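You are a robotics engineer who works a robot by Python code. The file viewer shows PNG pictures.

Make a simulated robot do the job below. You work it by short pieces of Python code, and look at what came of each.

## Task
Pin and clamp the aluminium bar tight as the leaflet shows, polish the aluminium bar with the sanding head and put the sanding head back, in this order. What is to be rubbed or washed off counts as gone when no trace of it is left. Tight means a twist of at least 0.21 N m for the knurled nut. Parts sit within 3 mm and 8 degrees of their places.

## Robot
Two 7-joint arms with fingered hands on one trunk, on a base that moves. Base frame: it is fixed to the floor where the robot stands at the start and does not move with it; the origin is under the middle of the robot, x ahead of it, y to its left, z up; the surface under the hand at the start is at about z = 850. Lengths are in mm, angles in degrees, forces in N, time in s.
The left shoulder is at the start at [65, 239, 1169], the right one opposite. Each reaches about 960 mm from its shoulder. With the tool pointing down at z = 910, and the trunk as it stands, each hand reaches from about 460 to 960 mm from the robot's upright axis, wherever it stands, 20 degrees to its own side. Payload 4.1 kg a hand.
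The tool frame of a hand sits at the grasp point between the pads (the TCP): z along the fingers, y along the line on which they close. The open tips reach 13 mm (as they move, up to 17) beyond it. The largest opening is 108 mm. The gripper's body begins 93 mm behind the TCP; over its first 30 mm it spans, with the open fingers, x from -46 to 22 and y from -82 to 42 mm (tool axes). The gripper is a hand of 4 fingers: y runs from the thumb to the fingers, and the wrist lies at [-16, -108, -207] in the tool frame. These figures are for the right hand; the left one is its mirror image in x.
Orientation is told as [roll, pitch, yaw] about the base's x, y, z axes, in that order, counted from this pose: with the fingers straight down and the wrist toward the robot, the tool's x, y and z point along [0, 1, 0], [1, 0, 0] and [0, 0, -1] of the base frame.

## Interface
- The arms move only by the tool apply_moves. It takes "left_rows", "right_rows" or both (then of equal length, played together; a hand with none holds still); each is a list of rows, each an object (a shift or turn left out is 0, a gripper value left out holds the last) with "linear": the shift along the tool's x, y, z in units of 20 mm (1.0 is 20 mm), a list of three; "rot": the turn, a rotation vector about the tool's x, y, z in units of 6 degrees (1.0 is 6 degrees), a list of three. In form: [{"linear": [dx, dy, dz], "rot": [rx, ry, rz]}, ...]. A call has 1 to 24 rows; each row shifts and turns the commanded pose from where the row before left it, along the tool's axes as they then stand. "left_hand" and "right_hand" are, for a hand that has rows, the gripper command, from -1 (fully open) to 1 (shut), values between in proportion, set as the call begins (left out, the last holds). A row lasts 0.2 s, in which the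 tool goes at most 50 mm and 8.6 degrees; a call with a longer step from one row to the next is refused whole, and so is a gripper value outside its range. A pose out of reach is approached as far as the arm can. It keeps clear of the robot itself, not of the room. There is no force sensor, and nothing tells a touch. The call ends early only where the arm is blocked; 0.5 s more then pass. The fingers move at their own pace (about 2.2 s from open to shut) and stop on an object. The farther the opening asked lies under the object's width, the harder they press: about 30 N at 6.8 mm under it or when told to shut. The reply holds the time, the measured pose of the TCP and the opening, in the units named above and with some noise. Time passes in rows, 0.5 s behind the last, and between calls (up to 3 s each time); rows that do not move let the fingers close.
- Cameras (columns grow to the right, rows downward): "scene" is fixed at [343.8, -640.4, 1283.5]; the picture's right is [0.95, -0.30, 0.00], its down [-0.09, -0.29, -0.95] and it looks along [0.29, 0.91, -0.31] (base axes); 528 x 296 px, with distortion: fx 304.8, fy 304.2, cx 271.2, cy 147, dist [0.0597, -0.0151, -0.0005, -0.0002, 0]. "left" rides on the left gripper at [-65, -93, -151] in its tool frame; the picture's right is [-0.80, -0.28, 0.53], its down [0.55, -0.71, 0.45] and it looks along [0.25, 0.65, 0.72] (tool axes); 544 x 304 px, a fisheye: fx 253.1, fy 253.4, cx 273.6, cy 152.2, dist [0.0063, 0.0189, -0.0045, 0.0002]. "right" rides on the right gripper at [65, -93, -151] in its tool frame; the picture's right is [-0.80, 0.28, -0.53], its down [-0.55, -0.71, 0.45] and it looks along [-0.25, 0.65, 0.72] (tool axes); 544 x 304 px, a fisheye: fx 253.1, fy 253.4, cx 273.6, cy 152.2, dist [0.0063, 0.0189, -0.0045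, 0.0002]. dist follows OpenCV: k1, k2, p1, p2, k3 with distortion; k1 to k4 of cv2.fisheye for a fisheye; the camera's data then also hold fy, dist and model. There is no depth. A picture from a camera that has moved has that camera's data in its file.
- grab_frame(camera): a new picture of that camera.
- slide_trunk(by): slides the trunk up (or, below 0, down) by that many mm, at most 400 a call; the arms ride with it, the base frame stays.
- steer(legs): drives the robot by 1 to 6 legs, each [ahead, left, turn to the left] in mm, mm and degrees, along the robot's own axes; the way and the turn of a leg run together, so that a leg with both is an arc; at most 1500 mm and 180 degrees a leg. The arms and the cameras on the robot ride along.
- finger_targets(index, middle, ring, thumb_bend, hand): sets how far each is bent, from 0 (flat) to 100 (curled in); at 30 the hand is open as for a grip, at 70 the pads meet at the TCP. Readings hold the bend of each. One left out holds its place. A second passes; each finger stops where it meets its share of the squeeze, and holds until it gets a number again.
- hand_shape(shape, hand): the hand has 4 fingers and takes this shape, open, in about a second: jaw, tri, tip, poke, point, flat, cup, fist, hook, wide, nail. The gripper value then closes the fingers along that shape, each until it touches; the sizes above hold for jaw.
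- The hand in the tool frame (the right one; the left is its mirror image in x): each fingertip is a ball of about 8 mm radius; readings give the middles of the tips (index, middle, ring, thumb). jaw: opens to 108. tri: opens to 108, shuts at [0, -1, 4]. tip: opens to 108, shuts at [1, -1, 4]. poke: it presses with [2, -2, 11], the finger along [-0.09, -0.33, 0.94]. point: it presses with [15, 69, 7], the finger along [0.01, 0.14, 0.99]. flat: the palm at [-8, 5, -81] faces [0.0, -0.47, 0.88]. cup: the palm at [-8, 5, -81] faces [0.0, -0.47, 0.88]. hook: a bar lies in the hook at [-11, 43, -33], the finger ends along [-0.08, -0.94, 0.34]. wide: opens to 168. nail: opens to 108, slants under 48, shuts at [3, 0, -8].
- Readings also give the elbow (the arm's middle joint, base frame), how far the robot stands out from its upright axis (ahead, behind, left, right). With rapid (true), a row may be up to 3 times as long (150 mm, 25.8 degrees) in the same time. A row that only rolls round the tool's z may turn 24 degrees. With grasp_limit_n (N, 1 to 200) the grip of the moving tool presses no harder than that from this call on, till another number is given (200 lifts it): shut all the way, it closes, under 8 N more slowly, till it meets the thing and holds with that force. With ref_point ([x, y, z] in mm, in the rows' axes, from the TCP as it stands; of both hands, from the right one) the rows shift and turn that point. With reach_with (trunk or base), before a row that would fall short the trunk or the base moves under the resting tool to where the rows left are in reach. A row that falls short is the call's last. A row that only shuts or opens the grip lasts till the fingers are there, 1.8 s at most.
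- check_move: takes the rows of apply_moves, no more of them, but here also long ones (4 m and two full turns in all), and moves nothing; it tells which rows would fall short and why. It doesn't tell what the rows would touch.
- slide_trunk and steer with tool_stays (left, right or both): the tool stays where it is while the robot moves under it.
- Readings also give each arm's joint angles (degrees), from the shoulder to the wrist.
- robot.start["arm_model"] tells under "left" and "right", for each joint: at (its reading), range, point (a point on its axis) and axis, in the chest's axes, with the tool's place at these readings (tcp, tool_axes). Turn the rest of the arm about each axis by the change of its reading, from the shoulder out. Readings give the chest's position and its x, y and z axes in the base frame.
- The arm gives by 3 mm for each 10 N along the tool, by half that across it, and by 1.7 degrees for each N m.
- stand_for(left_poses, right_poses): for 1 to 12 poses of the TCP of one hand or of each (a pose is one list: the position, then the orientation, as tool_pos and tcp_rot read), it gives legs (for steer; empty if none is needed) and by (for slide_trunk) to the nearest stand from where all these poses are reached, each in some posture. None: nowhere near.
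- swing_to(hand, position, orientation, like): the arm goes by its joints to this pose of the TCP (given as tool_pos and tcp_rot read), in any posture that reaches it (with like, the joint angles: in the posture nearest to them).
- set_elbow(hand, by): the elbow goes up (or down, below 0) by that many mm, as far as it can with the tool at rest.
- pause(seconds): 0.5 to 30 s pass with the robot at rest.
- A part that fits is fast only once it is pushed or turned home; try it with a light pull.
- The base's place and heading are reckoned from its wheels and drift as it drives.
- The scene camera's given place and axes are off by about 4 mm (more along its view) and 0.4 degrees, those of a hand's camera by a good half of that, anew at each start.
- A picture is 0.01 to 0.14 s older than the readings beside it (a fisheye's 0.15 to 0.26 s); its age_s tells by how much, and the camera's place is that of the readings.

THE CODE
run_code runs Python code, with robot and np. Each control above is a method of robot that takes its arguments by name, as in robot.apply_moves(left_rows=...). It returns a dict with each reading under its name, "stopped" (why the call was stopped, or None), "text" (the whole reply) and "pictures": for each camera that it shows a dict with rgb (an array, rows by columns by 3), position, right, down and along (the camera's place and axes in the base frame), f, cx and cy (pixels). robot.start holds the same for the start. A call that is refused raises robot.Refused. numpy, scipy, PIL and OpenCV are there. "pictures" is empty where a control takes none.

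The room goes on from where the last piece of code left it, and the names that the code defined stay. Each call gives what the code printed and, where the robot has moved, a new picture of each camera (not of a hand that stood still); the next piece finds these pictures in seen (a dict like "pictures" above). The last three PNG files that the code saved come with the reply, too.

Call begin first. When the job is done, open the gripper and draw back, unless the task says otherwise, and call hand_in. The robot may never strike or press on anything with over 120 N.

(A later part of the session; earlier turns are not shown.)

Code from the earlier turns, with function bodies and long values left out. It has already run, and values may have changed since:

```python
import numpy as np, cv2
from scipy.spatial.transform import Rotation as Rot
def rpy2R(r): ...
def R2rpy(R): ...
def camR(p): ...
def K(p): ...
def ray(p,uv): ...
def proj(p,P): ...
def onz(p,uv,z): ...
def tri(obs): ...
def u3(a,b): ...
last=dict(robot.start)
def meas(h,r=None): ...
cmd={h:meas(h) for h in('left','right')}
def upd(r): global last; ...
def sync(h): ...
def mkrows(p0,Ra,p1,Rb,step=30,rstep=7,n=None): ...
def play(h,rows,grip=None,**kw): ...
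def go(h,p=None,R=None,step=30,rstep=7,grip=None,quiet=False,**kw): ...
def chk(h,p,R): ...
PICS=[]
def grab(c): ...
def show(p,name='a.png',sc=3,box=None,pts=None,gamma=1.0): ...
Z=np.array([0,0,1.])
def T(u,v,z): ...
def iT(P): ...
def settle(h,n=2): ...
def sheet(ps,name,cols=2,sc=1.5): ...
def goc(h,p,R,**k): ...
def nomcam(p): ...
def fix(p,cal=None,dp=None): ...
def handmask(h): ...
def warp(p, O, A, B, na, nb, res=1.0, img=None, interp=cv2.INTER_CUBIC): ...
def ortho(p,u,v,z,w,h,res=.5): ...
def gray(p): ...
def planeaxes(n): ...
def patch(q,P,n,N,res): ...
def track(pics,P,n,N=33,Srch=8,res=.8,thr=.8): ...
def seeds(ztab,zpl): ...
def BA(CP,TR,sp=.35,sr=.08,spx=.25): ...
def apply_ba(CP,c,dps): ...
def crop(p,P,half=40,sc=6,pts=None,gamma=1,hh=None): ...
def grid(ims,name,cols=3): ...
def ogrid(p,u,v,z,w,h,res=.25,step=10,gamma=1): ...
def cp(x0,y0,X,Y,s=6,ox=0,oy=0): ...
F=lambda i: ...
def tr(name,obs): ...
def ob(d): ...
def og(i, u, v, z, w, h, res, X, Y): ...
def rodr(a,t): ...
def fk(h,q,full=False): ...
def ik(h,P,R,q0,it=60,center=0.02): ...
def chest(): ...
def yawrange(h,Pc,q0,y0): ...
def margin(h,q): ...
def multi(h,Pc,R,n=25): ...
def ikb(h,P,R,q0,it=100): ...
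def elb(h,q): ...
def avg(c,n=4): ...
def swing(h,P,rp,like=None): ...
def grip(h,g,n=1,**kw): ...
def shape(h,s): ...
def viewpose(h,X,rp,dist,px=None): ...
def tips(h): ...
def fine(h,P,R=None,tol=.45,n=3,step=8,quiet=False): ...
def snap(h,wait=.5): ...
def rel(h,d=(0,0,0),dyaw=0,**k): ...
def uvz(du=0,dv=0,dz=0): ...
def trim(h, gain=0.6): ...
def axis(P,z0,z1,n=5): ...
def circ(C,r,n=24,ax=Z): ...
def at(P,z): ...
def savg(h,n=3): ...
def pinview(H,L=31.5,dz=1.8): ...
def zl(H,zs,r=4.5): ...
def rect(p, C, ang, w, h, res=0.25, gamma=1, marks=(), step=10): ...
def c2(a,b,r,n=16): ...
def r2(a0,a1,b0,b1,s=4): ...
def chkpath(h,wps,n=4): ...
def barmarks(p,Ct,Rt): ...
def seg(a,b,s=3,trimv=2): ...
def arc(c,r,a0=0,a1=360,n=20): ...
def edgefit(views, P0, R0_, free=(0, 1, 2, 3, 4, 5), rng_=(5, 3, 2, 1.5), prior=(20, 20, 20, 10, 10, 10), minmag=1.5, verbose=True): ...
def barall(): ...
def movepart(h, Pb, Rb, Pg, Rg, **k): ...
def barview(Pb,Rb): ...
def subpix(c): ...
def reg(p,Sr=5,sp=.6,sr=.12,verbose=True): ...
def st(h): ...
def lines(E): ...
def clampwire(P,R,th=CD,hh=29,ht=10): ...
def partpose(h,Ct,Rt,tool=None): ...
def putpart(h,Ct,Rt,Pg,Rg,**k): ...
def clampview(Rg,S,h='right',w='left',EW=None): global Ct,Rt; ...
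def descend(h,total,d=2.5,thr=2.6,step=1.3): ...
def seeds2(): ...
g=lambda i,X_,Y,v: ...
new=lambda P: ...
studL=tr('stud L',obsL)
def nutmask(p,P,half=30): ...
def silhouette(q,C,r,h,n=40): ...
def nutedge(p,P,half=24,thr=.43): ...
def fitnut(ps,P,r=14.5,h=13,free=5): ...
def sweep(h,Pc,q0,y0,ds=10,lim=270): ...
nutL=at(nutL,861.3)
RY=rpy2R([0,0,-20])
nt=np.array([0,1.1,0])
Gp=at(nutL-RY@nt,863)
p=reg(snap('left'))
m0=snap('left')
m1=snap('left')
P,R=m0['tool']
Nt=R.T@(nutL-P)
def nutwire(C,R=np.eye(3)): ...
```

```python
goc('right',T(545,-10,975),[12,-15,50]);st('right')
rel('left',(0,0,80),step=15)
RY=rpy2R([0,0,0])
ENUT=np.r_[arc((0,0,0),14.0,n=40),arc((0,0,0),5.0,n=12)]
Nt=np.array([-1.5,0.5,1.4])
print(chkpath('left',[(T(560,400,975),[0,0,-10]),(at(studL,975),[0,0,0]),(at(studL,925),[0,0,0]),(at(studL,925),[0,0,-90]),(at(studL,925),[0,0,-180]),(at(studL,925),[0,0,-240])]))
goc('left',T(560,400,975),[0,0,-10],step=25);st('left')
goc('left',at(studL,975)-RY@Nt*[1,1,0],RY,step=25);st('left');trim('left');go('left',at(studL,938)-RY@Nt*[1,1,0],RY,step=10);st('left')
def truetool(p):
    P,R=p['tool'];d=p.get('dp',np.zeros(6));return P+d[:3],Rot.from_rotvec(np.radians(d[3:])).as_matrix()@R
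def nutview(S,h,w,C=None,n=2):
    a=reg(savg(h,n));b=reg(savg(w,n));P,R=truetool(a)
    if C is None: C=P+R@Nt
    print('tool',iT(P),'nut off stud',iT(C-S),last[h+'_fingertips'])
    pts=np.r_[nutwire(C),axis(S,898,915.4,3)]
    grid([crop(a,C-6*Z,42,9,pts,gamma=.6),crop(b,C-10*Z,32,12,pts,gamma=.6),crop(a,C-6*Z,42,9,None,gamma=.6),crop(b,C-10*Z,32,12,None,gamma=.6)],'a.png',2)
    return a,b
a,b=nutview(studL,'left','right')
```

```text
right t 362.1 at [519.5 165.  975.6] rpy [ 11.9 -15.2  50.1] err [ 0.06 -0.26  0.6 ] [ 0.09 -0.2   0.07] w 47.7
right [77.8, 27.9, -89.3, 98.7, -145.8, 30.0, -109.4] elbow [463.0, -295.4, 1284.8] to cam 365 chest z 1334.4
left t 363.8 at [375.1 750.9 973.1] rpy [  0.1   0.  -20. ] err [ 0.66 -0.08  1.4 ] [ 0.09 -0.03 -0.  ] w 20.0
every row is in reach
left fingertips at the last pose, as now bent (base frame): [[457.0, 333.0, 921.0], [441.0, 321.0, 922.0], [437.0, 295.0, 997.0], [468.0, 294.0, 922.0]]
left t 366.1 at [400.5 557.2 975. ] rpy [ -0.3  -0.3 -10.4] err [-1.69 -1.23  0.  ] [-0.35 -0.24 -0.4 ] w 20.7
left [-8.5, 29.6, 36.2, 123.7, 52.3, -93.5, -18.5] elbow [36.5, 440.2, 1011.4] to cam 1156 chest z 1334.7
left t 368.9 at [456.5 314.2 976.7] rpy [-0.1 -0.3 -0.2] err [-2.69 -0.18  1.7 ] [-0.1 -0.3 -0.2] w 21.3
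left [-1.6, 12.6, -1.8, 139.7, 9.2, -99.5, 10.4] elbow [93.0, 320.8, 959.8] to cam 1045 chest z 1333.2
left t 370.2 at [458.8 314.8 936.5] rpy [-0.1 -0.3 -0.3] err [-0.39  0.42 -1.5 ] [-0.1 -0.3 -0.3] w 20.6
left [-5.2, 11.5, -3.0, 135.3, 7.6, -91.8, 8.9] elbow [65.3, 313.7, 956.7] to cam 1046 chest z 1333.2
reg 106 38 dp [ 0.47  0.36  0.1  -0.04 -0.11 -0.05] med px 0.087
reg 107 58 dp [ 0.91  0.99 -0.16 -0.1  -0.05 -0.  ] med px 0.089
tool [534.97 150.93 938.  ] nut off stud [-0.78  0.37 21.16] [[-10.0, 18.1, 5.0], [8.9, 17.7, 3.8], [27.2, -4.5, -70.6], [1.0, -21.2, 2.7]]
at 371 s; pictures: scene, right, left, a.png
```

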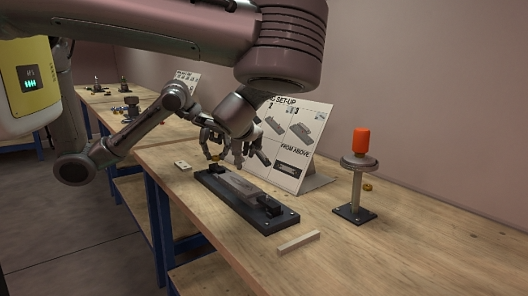

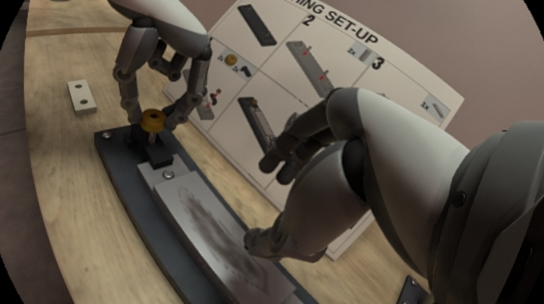

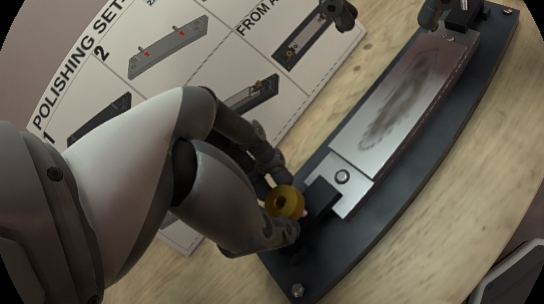

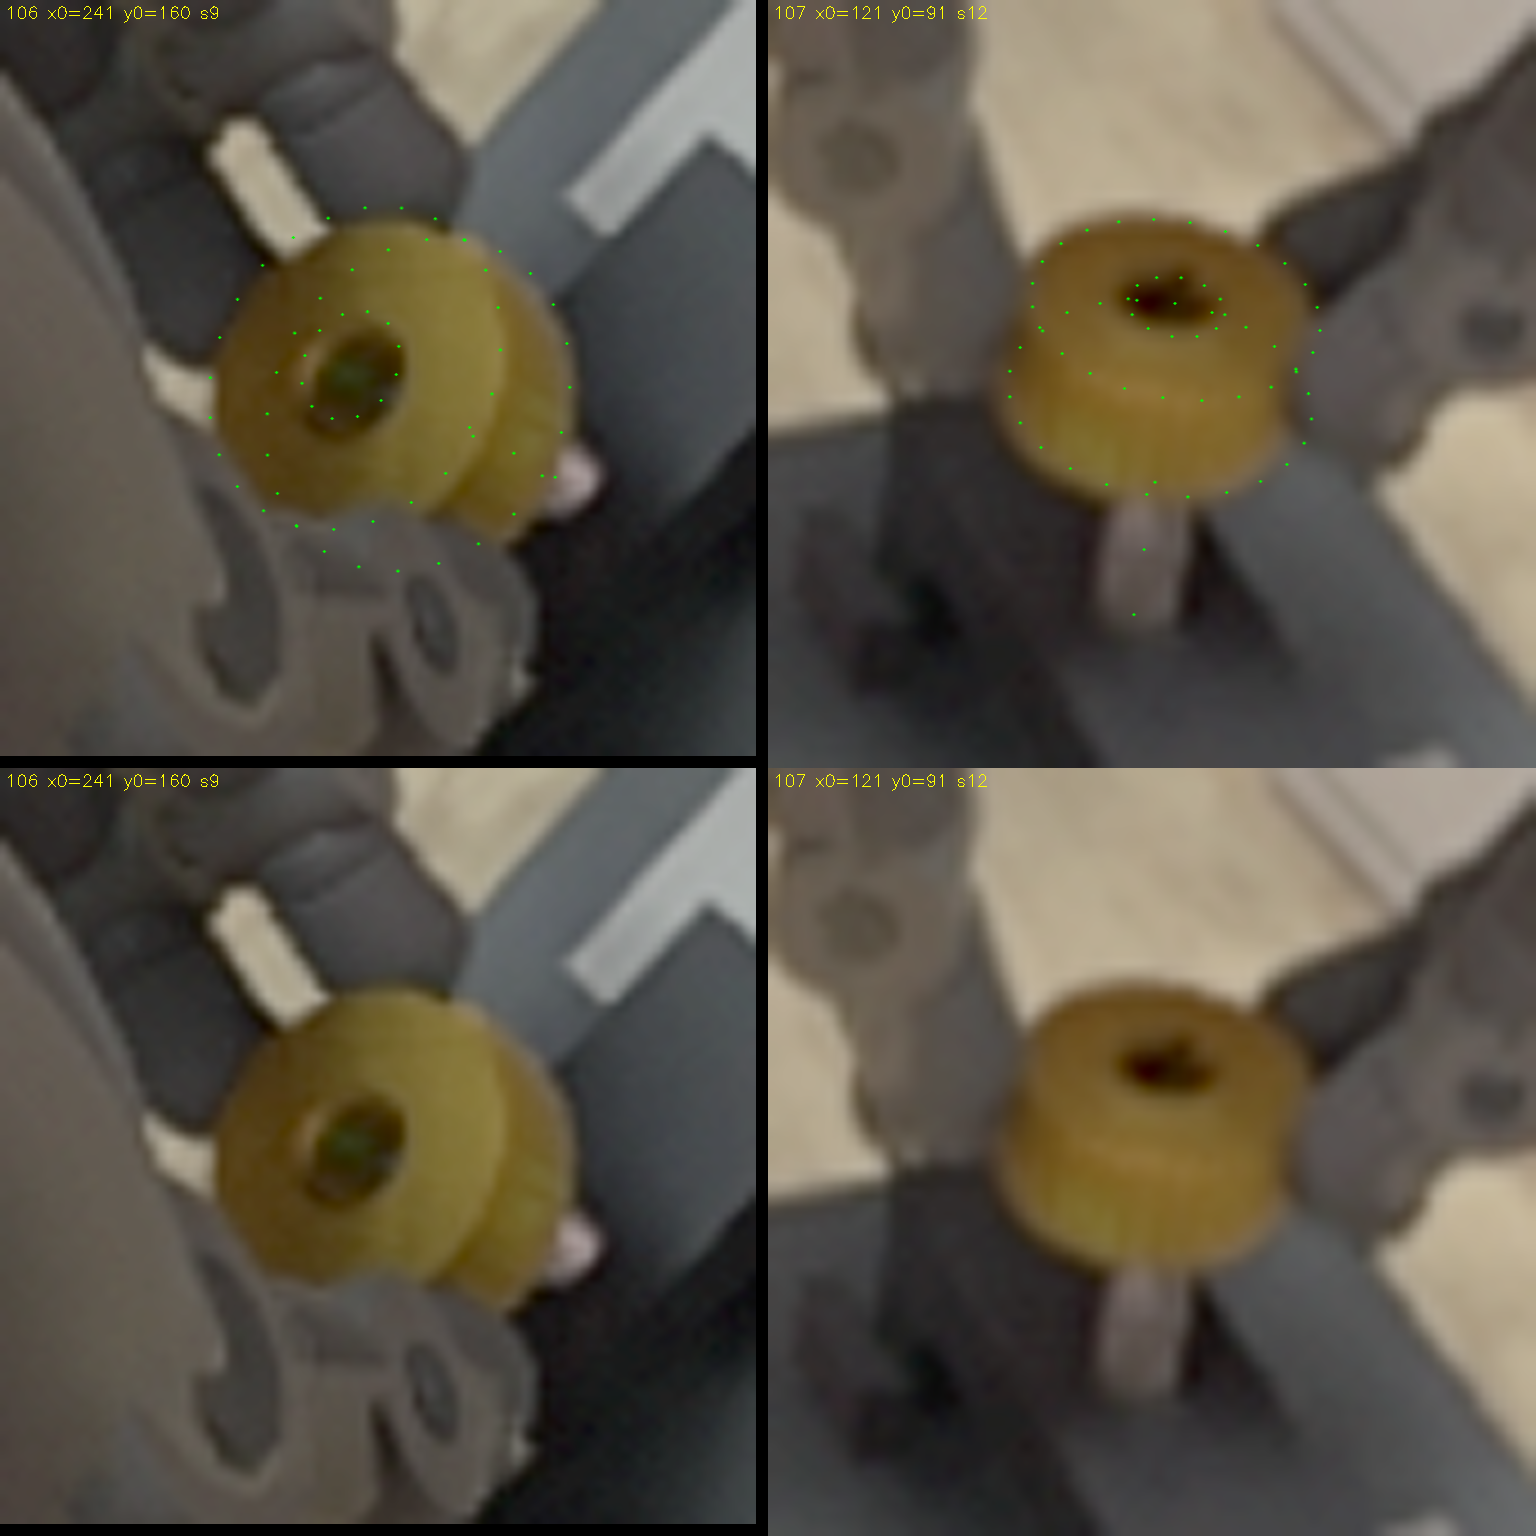

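```python
Xn,e=tri([(fix(a),cp(241,160,350,381,9)),(fix(b),cp(121,91,1167-768,302,12))]);P,R=truetool(a);print(iT(Xn-studL),e,R.T@(Xn-P))
Nt=R.T@(Xn-P)
cmd['left']=(P,R)
def nutto(h,C,yaw=None,**k):
    R=cmd[h][1] if yaw is None else rpy2R([0,0,yaw])
    return go(h,np.array(C)-R@Nt,R,**k)
nutto('left',at(studL,930),0,step=3)
a,b=nutview(studL,'left','right')
```

```text
[-1.45  1.34 20.82] [0.37, 0.24] [-0.79 -0.44  1.74]
left t 372.4 at [461.5 312.9 931.6] rpy [ 0.2 -0.2 -0.3] err [ 1.36 -0.77 -0.14] [ 0.2 -0.2 -0.3] w 20.4
reg 108 38 dp [ 0.44  0.16  0.29 -0.02 -0.01  0.03] med px 0.1
reg 109 58 dp [ 0.93  0.95 -0.09 -0.08 -0.01  0.03] med px 0.094
tool [536.68 148.08 931.59] nut off stud [ 0.27 -1.51 14.4 ] [[-10.0, 18.1, 5.0], [9.0, 15.7, 3.9], [27.2, -4.5, -70.6], [0.5, -21.2, 3.9]]
at 373 s; pictures: scene, left, a.png
```

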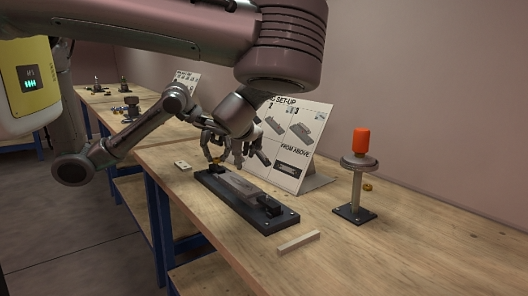

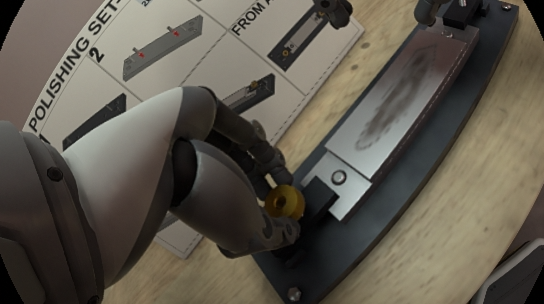

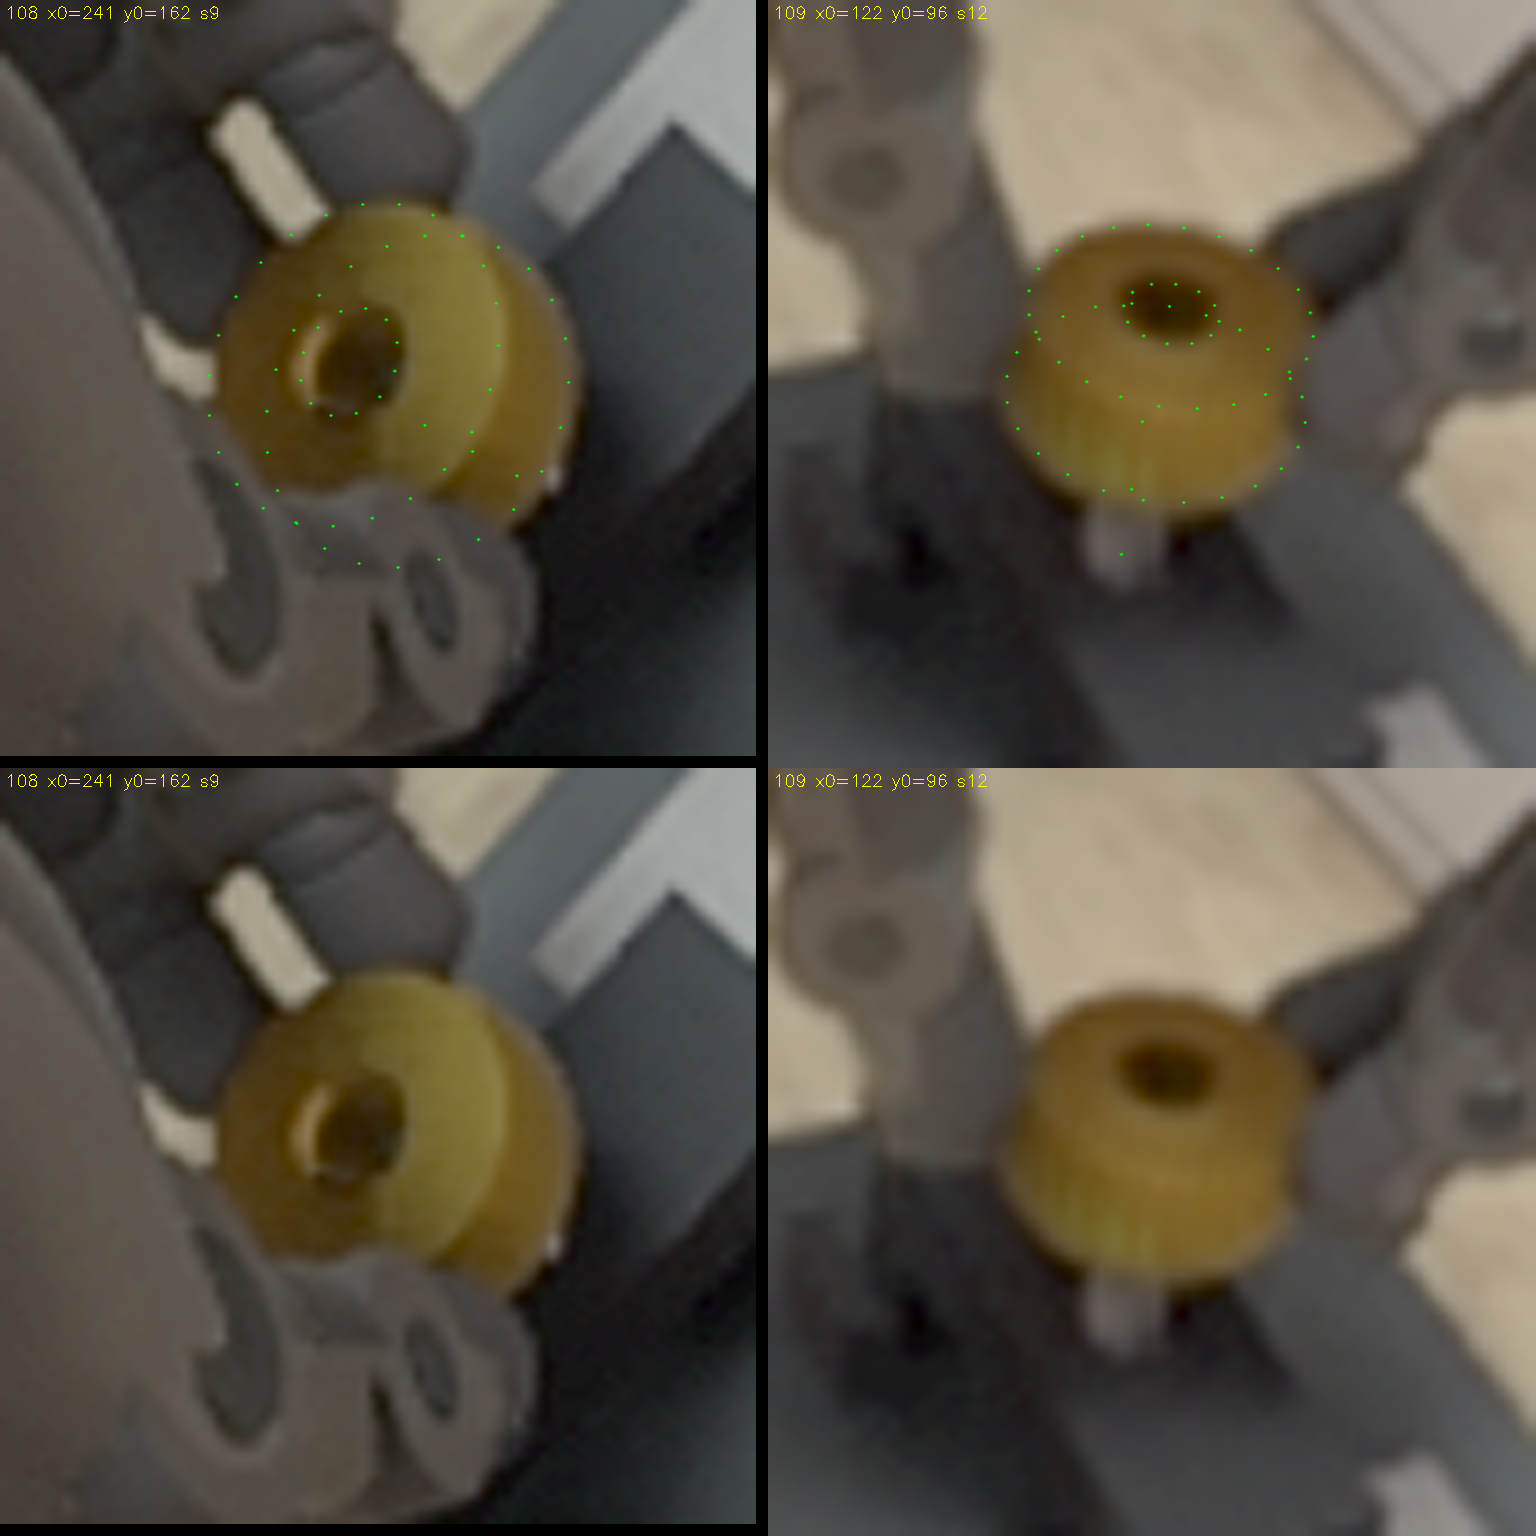

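```python
rel('left',uvz(-.3,1.3,-1))
a=reg(snap('left'));P,R=truetool(a);print('nut off',iT(P+R@Nt-studL))
```

```text
left t 374.1 at [459.9 314.2 931.2] rpy [ 0.2 -0.2 -0.3] err [ 0.47 -0.61  0.46] [ 0.2 -0.2 -0.3] w 20.4
reg 110 37 dp [-0.25 -0.57 -0.29 -0.07 -0.01  0.  ] med px 0.107
nut off [-0.08  0.1  13.2 ]
at 375 s; pictures: scene
```

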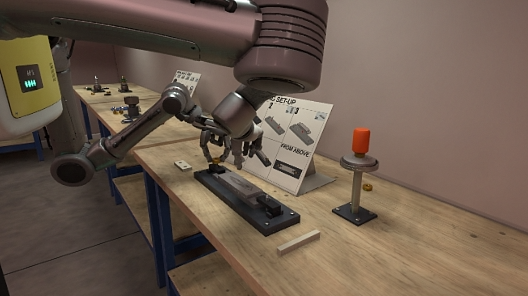

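```python
descend('left',9,1.5,thr=1.9,step=1)
a,b=nutview(studL,'left','right')
```

```text
z 929.7 err [-0.03  0.19  0.46] w 21.0
  z 927.5 err [ 1.37 -1.21 -0.24] w 21.2
  z 926.3 err [ 0.87 -0.71  0.06] w 21.8
  z 924.7 err [ 0.97 -0.31 -0.04] w 21.0
  z 922.9 err [ 0.47  0.89 -0.34] w 21.9
  z 922.1 err [ 0.67 -0.51  0.36] w 20.8
reg 111 33 dp [ 1.13 -0.76 -0.39 -0.01 -0.01 -0.02] med px 0.107
reg 112 60 dp [ 0.86  0.98 -0.11 -0.09 -0.01  0.  ] med px 0.088
tool [537.23 149.91 921.1 ] nut off stud [0.82 0.33 3.91] [[-10.0, 18.1, 5.0], [9.0, 15.9, 3.4], [27.2, -4.5, -70.6], [1.0, -20.5, 2.6]]
at 381 s; pictures: scene, left, a.png
```

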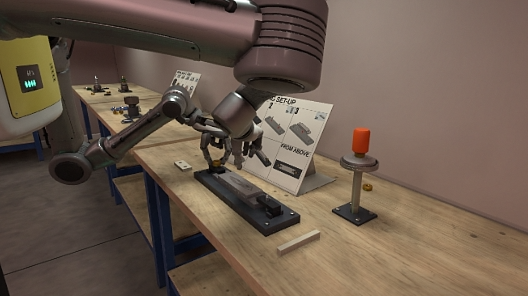

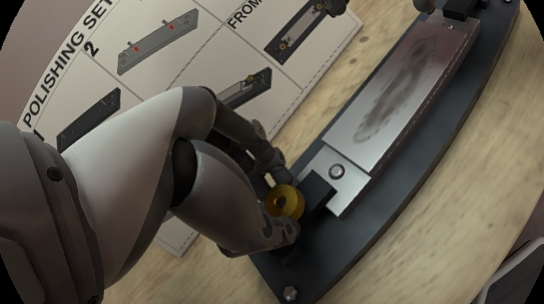

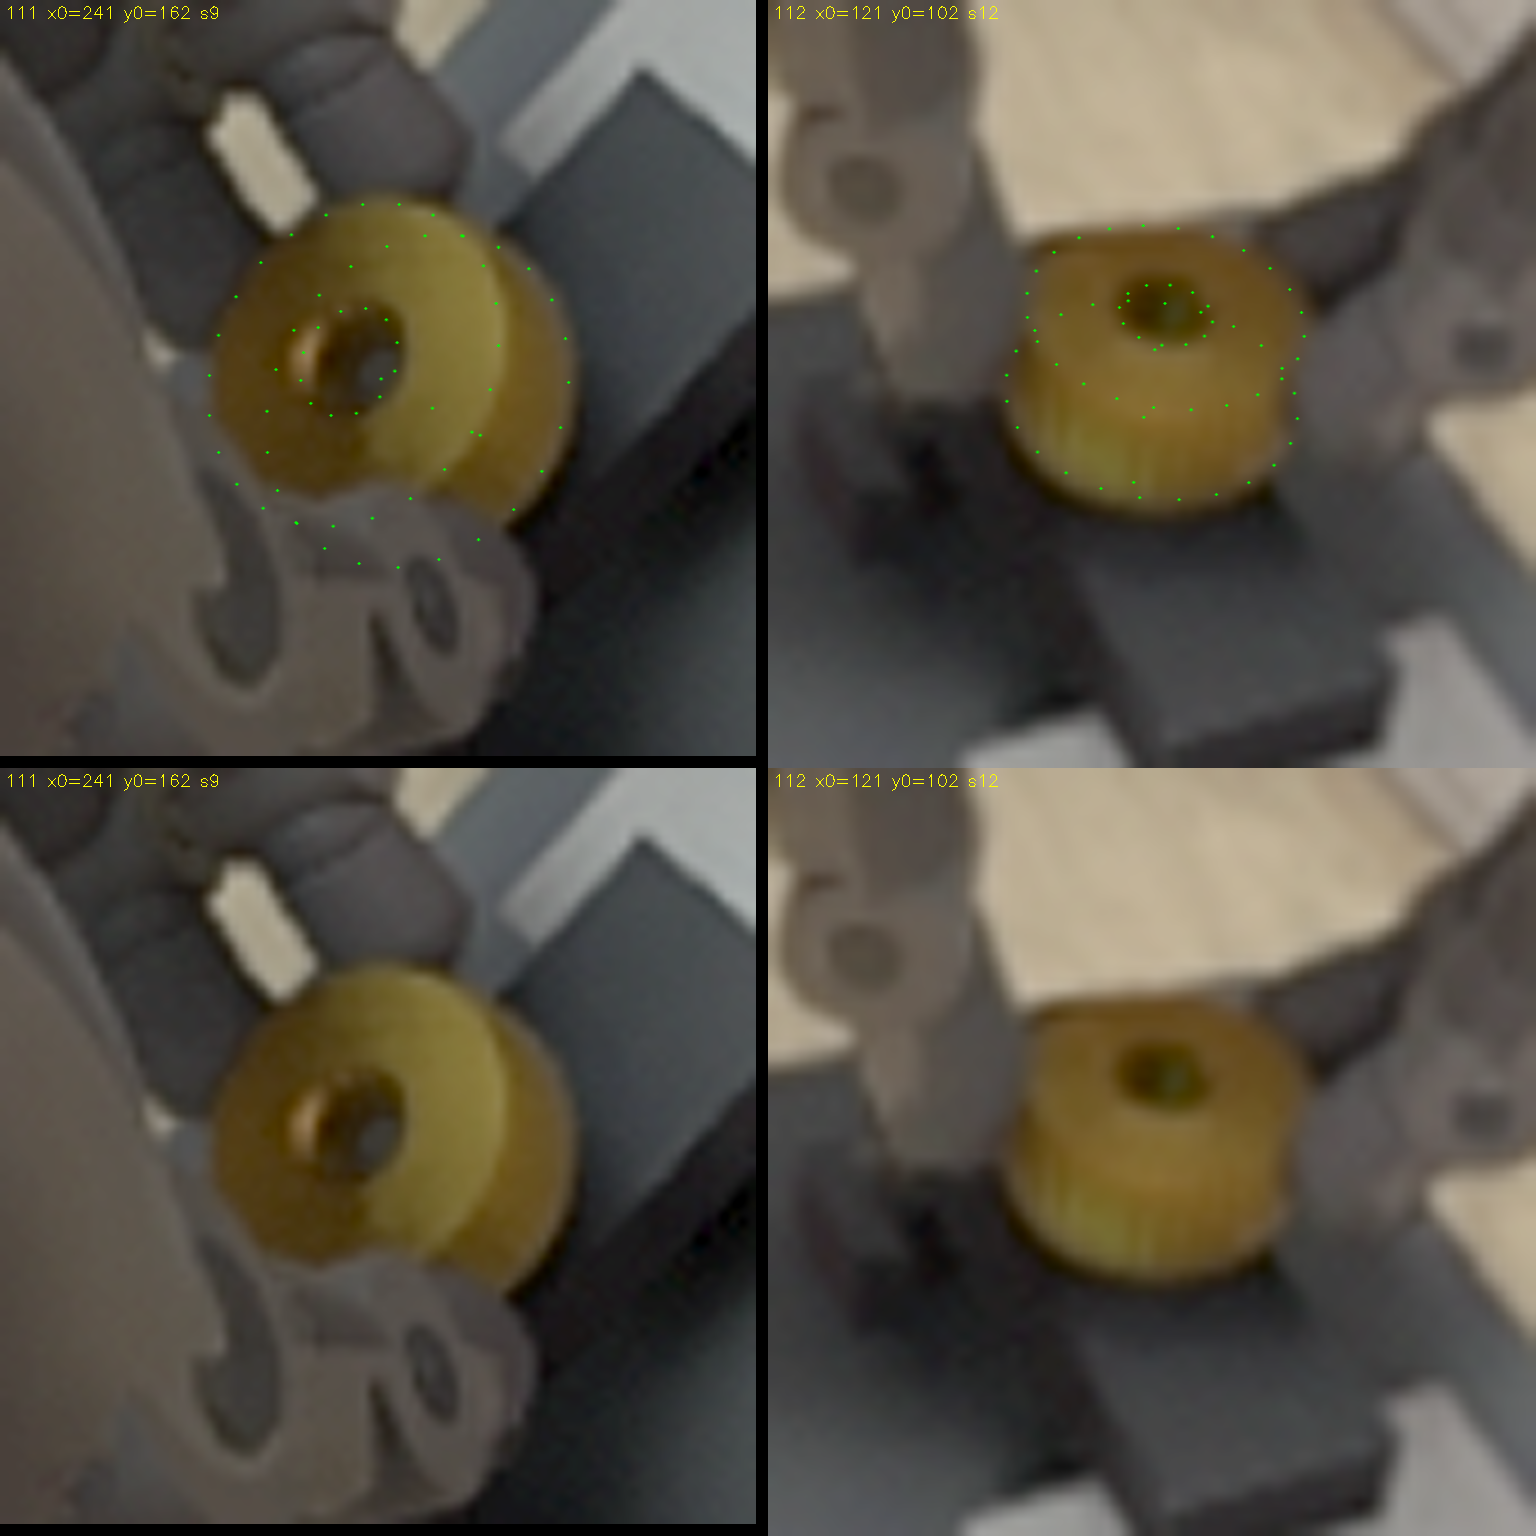

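```python
rel('left',uvz(-.5,-.2,0),quiet=True)
descend('left',10.5,1.5,thr=1.7,step=1)
a,b=nutview(studL,'left','right');print(cmd['left'][0])
```

```text
z 920.1 err [ 0.88 -1.46 -0.14] w 21.5
  z 918.1 err [ 0.68  0.14 -0.64] w 21.5
  z 917.8 err [ 0.78 -0.06  0.56] w 21.0
  z 916.6 err [ 1.38 -0.66  0.86] w 21.0
  z 916.3 err [ 0.78 -0.66  2.06] w 21.1
resist
reg 113 31 dp [ 1.06 -0.24  0.16 -0.05 -0.06 -0.03] med px 0.114
reg 114 59 dp [ 0.92  0.95 -0.15 -0.09 -0.02  0.  ] med px 0.096
tool [537.15 149.64 916.27] nut off stud [ 0.75  0.06 -0.92] [[-10.4, 18.4, 4.0], [9.0, 14.6, 2.5], [27.2, -4.5, -70.6], [0.8, -21.6, 3.3]]
[459.02 314.46 914.24]
at 387 s; pictures: scene, left, a.png
```

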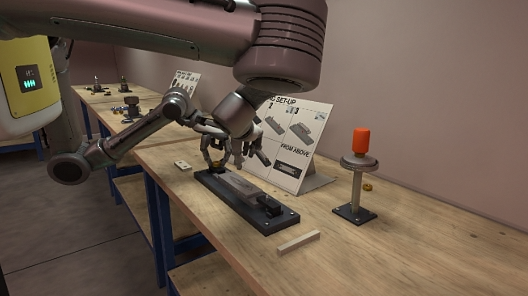

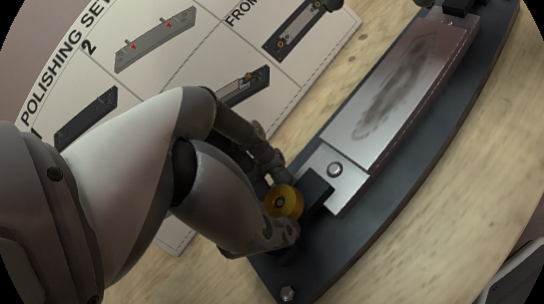

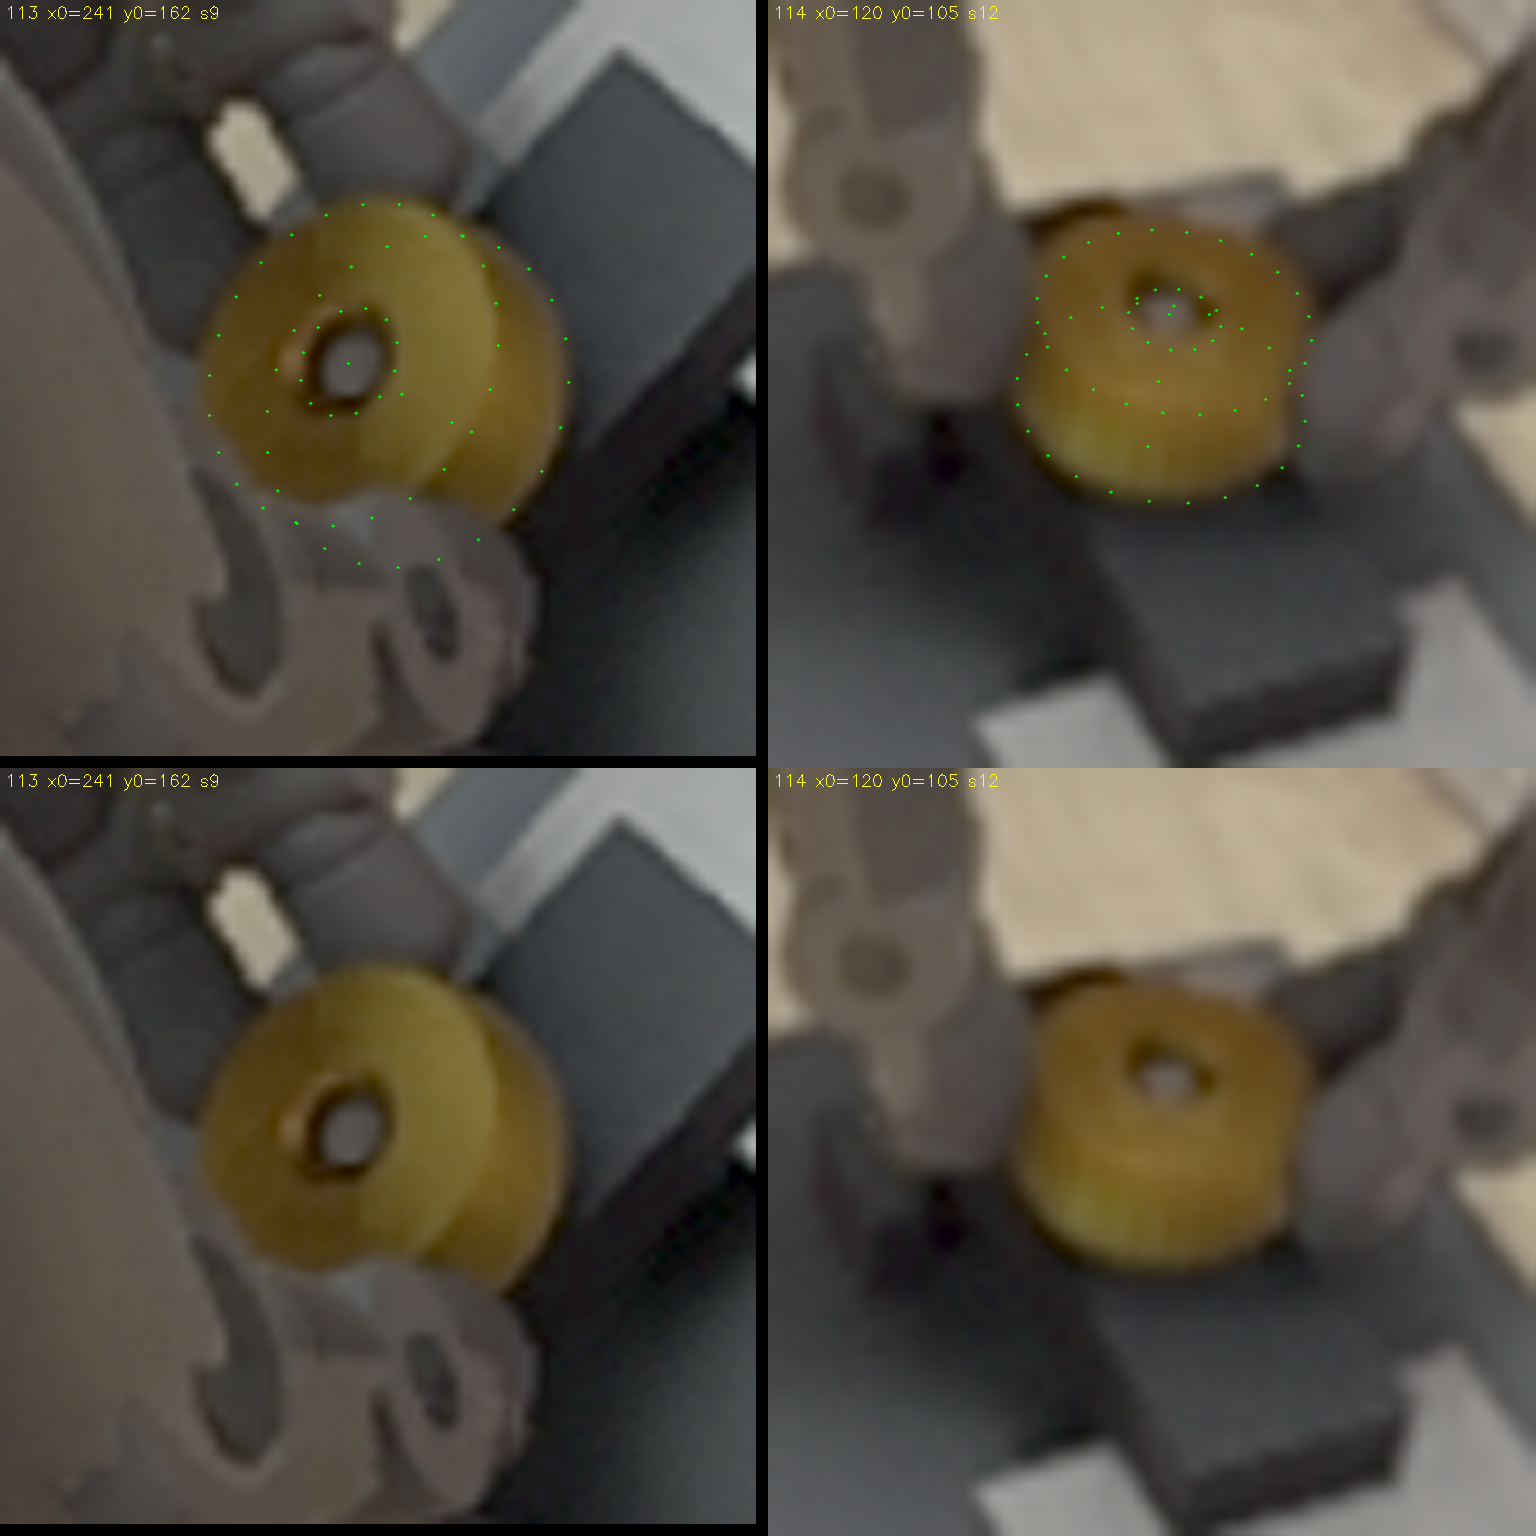

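```python
def curyaw(h): 
    R=cmd[h][1];return np.degrees(np.arctan2(R[1,1],R[0,1]))
def turn(h,dyaw,dz=0,ds=6,nt=None,grip_=None,**kw):
    nt=np.array([Nt[0],Nt[1],0]) if nt is None else nt
    P,R=cmd[h];C=P+R@nt;n=max(1,int(np.ceil(abs(dyaw)/ds)));rows=[]
    for i in range(1,n+1):
        R1=Rot.from_euler('z',dyaw*i/n,degrees=True).as_matrix()@cmd[h][1];P1=C+Z*dz*i/n-R1@nt
        rows+=mkrows(P,R,P1,R1,n=1);P,R=P1,R1
    r=play(h,rows,grip_,**kw);cmd[h]=(P,R);pm,Rm=meas(h)
    er=np.degrees(Rot.from_matrix(Rm@R.T).as_rotvec())
    print(h,'t',last['time_s'],'z',pm[2],'rpy',last[h+'_tcp_rot'],'err',pm-P,er,'w',last[h+'_gripper_width'],last[h+'_joint angles'])
    if r['stopped'] or np.linalg.norm(pm-P)>8 or abs(er).max()>4: print(r['text']);sync(h);return False
    return True
Nt=np.array([-.2,-.6,1.0])
rel('left',(0,0,.8),quiet=True)
for i in range(3):
    if not turn('left',-60,-.2): break
a,b=nutview(studL,'left','right');st('left')
```

```text
left t 390.4 z 915.0 rpy [0.5, -0.1, -60.0] err [ 2.2  -0.24  0.16] [ 0.16 -0.48  0.  ] w 22.3 [-1.5, 36.6, -2.1, 125.8, 61.6, -84.3, -32.6]
left t 392.9 z 915.7 rpy [-0.2, 0.3, -120.1] err [ 2.3  -2.84  1.06] [ 0.36  0.02 -0.1 ] w 20.3 [17.5, 50.3, -19.5, 110.7, 92.1, -98.2, -78.6]
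left t 395.4 z 916.2 rpy [-0.2, 0.1, -180.0] err [ 1.88 -1.66  1.76] [ 0.2 -0.1  0. ] w 20.4 [47.5, 59.0, -63.5, 108.9, 99.7, -100.6, -121.6]
reg 115 25 dp [-0.43  0.59 -0.14  0.02 -0.13  0.01] med px 0.133
reg 116 44 dp [-0.45  0.66  0.38 -0.02 -0.1  -0.04] med px 0.092
tool [534.   148.85 915.68] nut off stud [-1.1  -0.13 -0.75] [[-9.5, 16.2, 4.6], [9.5, 15.6, 2.6], [27.2, -4.5, -70.6], [0.3, -22.4, 4.0]]
left [47.5, 59.0, -63.5, 108.8, 99.7, -100.6, -121.6] elbow [318.6, 518.3, 1225.7] to cam 1160 chest z 1334.4
at 396 s; pictures: scene, left, a.png
```

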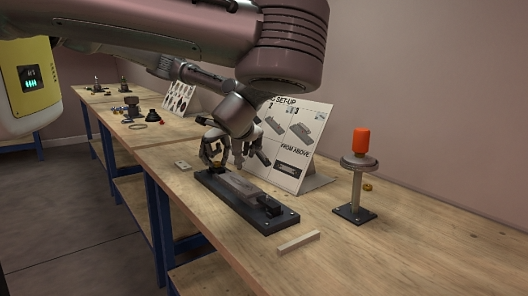

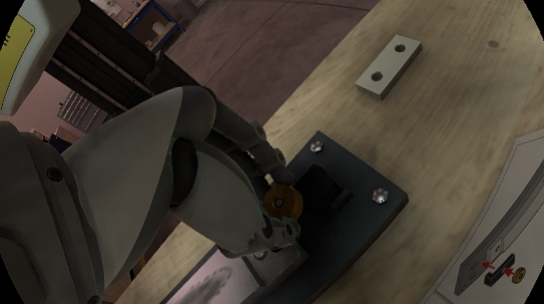

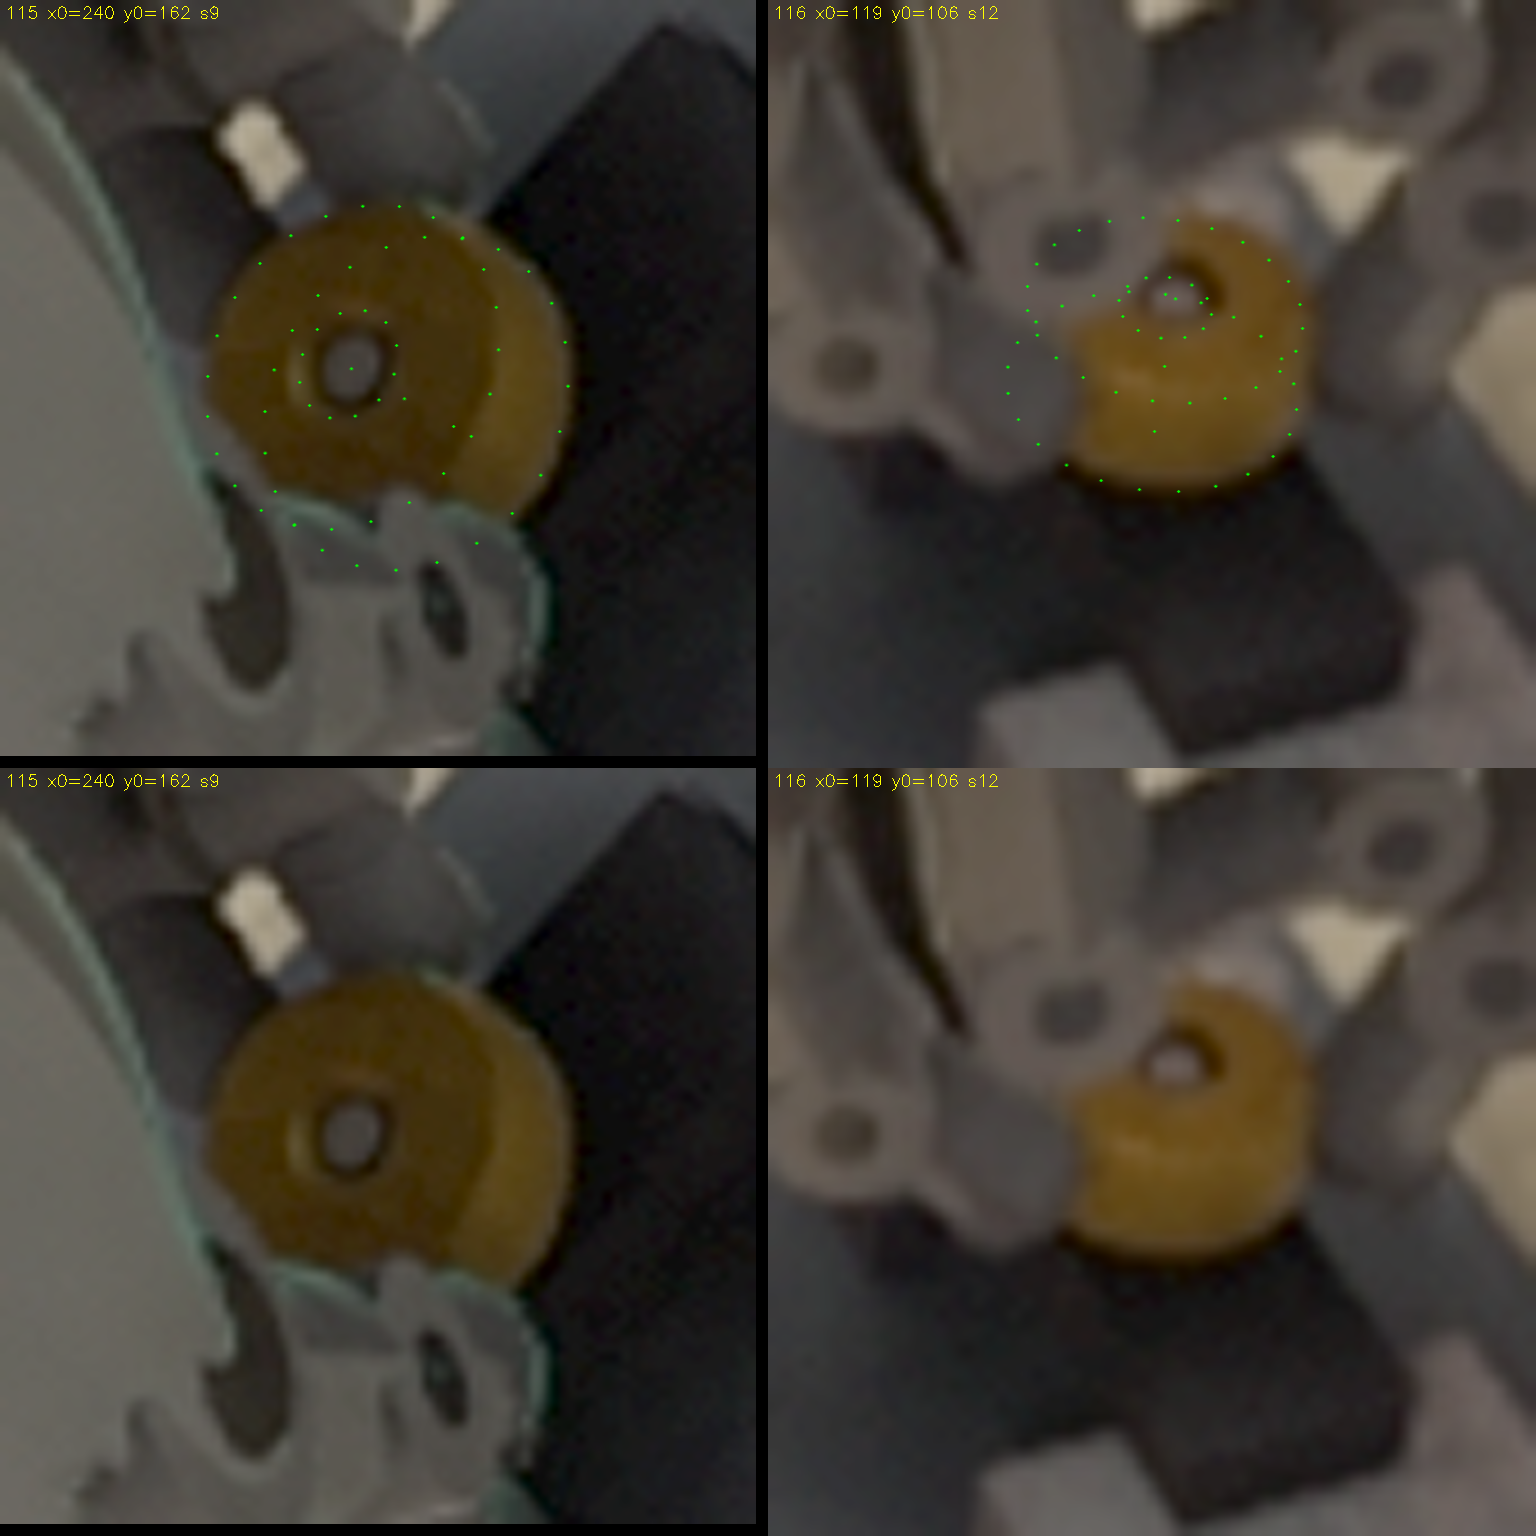

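```python
grip('left',.28)
def recentre(h,S,z,gain=.7):
    trim(h,gain);R=cmd[h][1];y=curyaw(h);R=rpy2R([0,0,y]);go(h,at(S,z)-R@np.array([Nt[0],Nt[1],0]),R,quiet=True)
recentre('left',studL,916.5)
turn('left',180,0,ds=8)
recentre('left',studL,916)
HS=[]
def nutlook(S,w,C=None):
    b=reg(savg(w,2),verbose=False);HS.append(b);return b
b=nutlook(studL,'right')
grid([crop(q,at(studL,908),30,12,np.r_[nutwire(at(studL,915.5))],gamma=.6) for q in(PICS[114],PICS[116],b)],'a.png',3)
```

```text
left g 0.28 w 40.4 bend [55.0, 55.0, 96.0, 54.0] tips [[-9.3, 26.3, 3.9], [9.3, 28.3, 4.1], [26.9, -7.2, -61.6], [1.7, -27.4, 3.0]] pos [459.1, 313.2, 915.2]
left t 403.6 z 916.0 rpy [-0.1, -0.2, 0.2] err [ 0.21 -0.18 -0.5 ] [-0.1  -0.2   0.13] w 40.5 [-1.6, 54.7, -33.9, 133.8, 10.9, -71.1, 57.0]
at 405 s; pictures: scene, left
```

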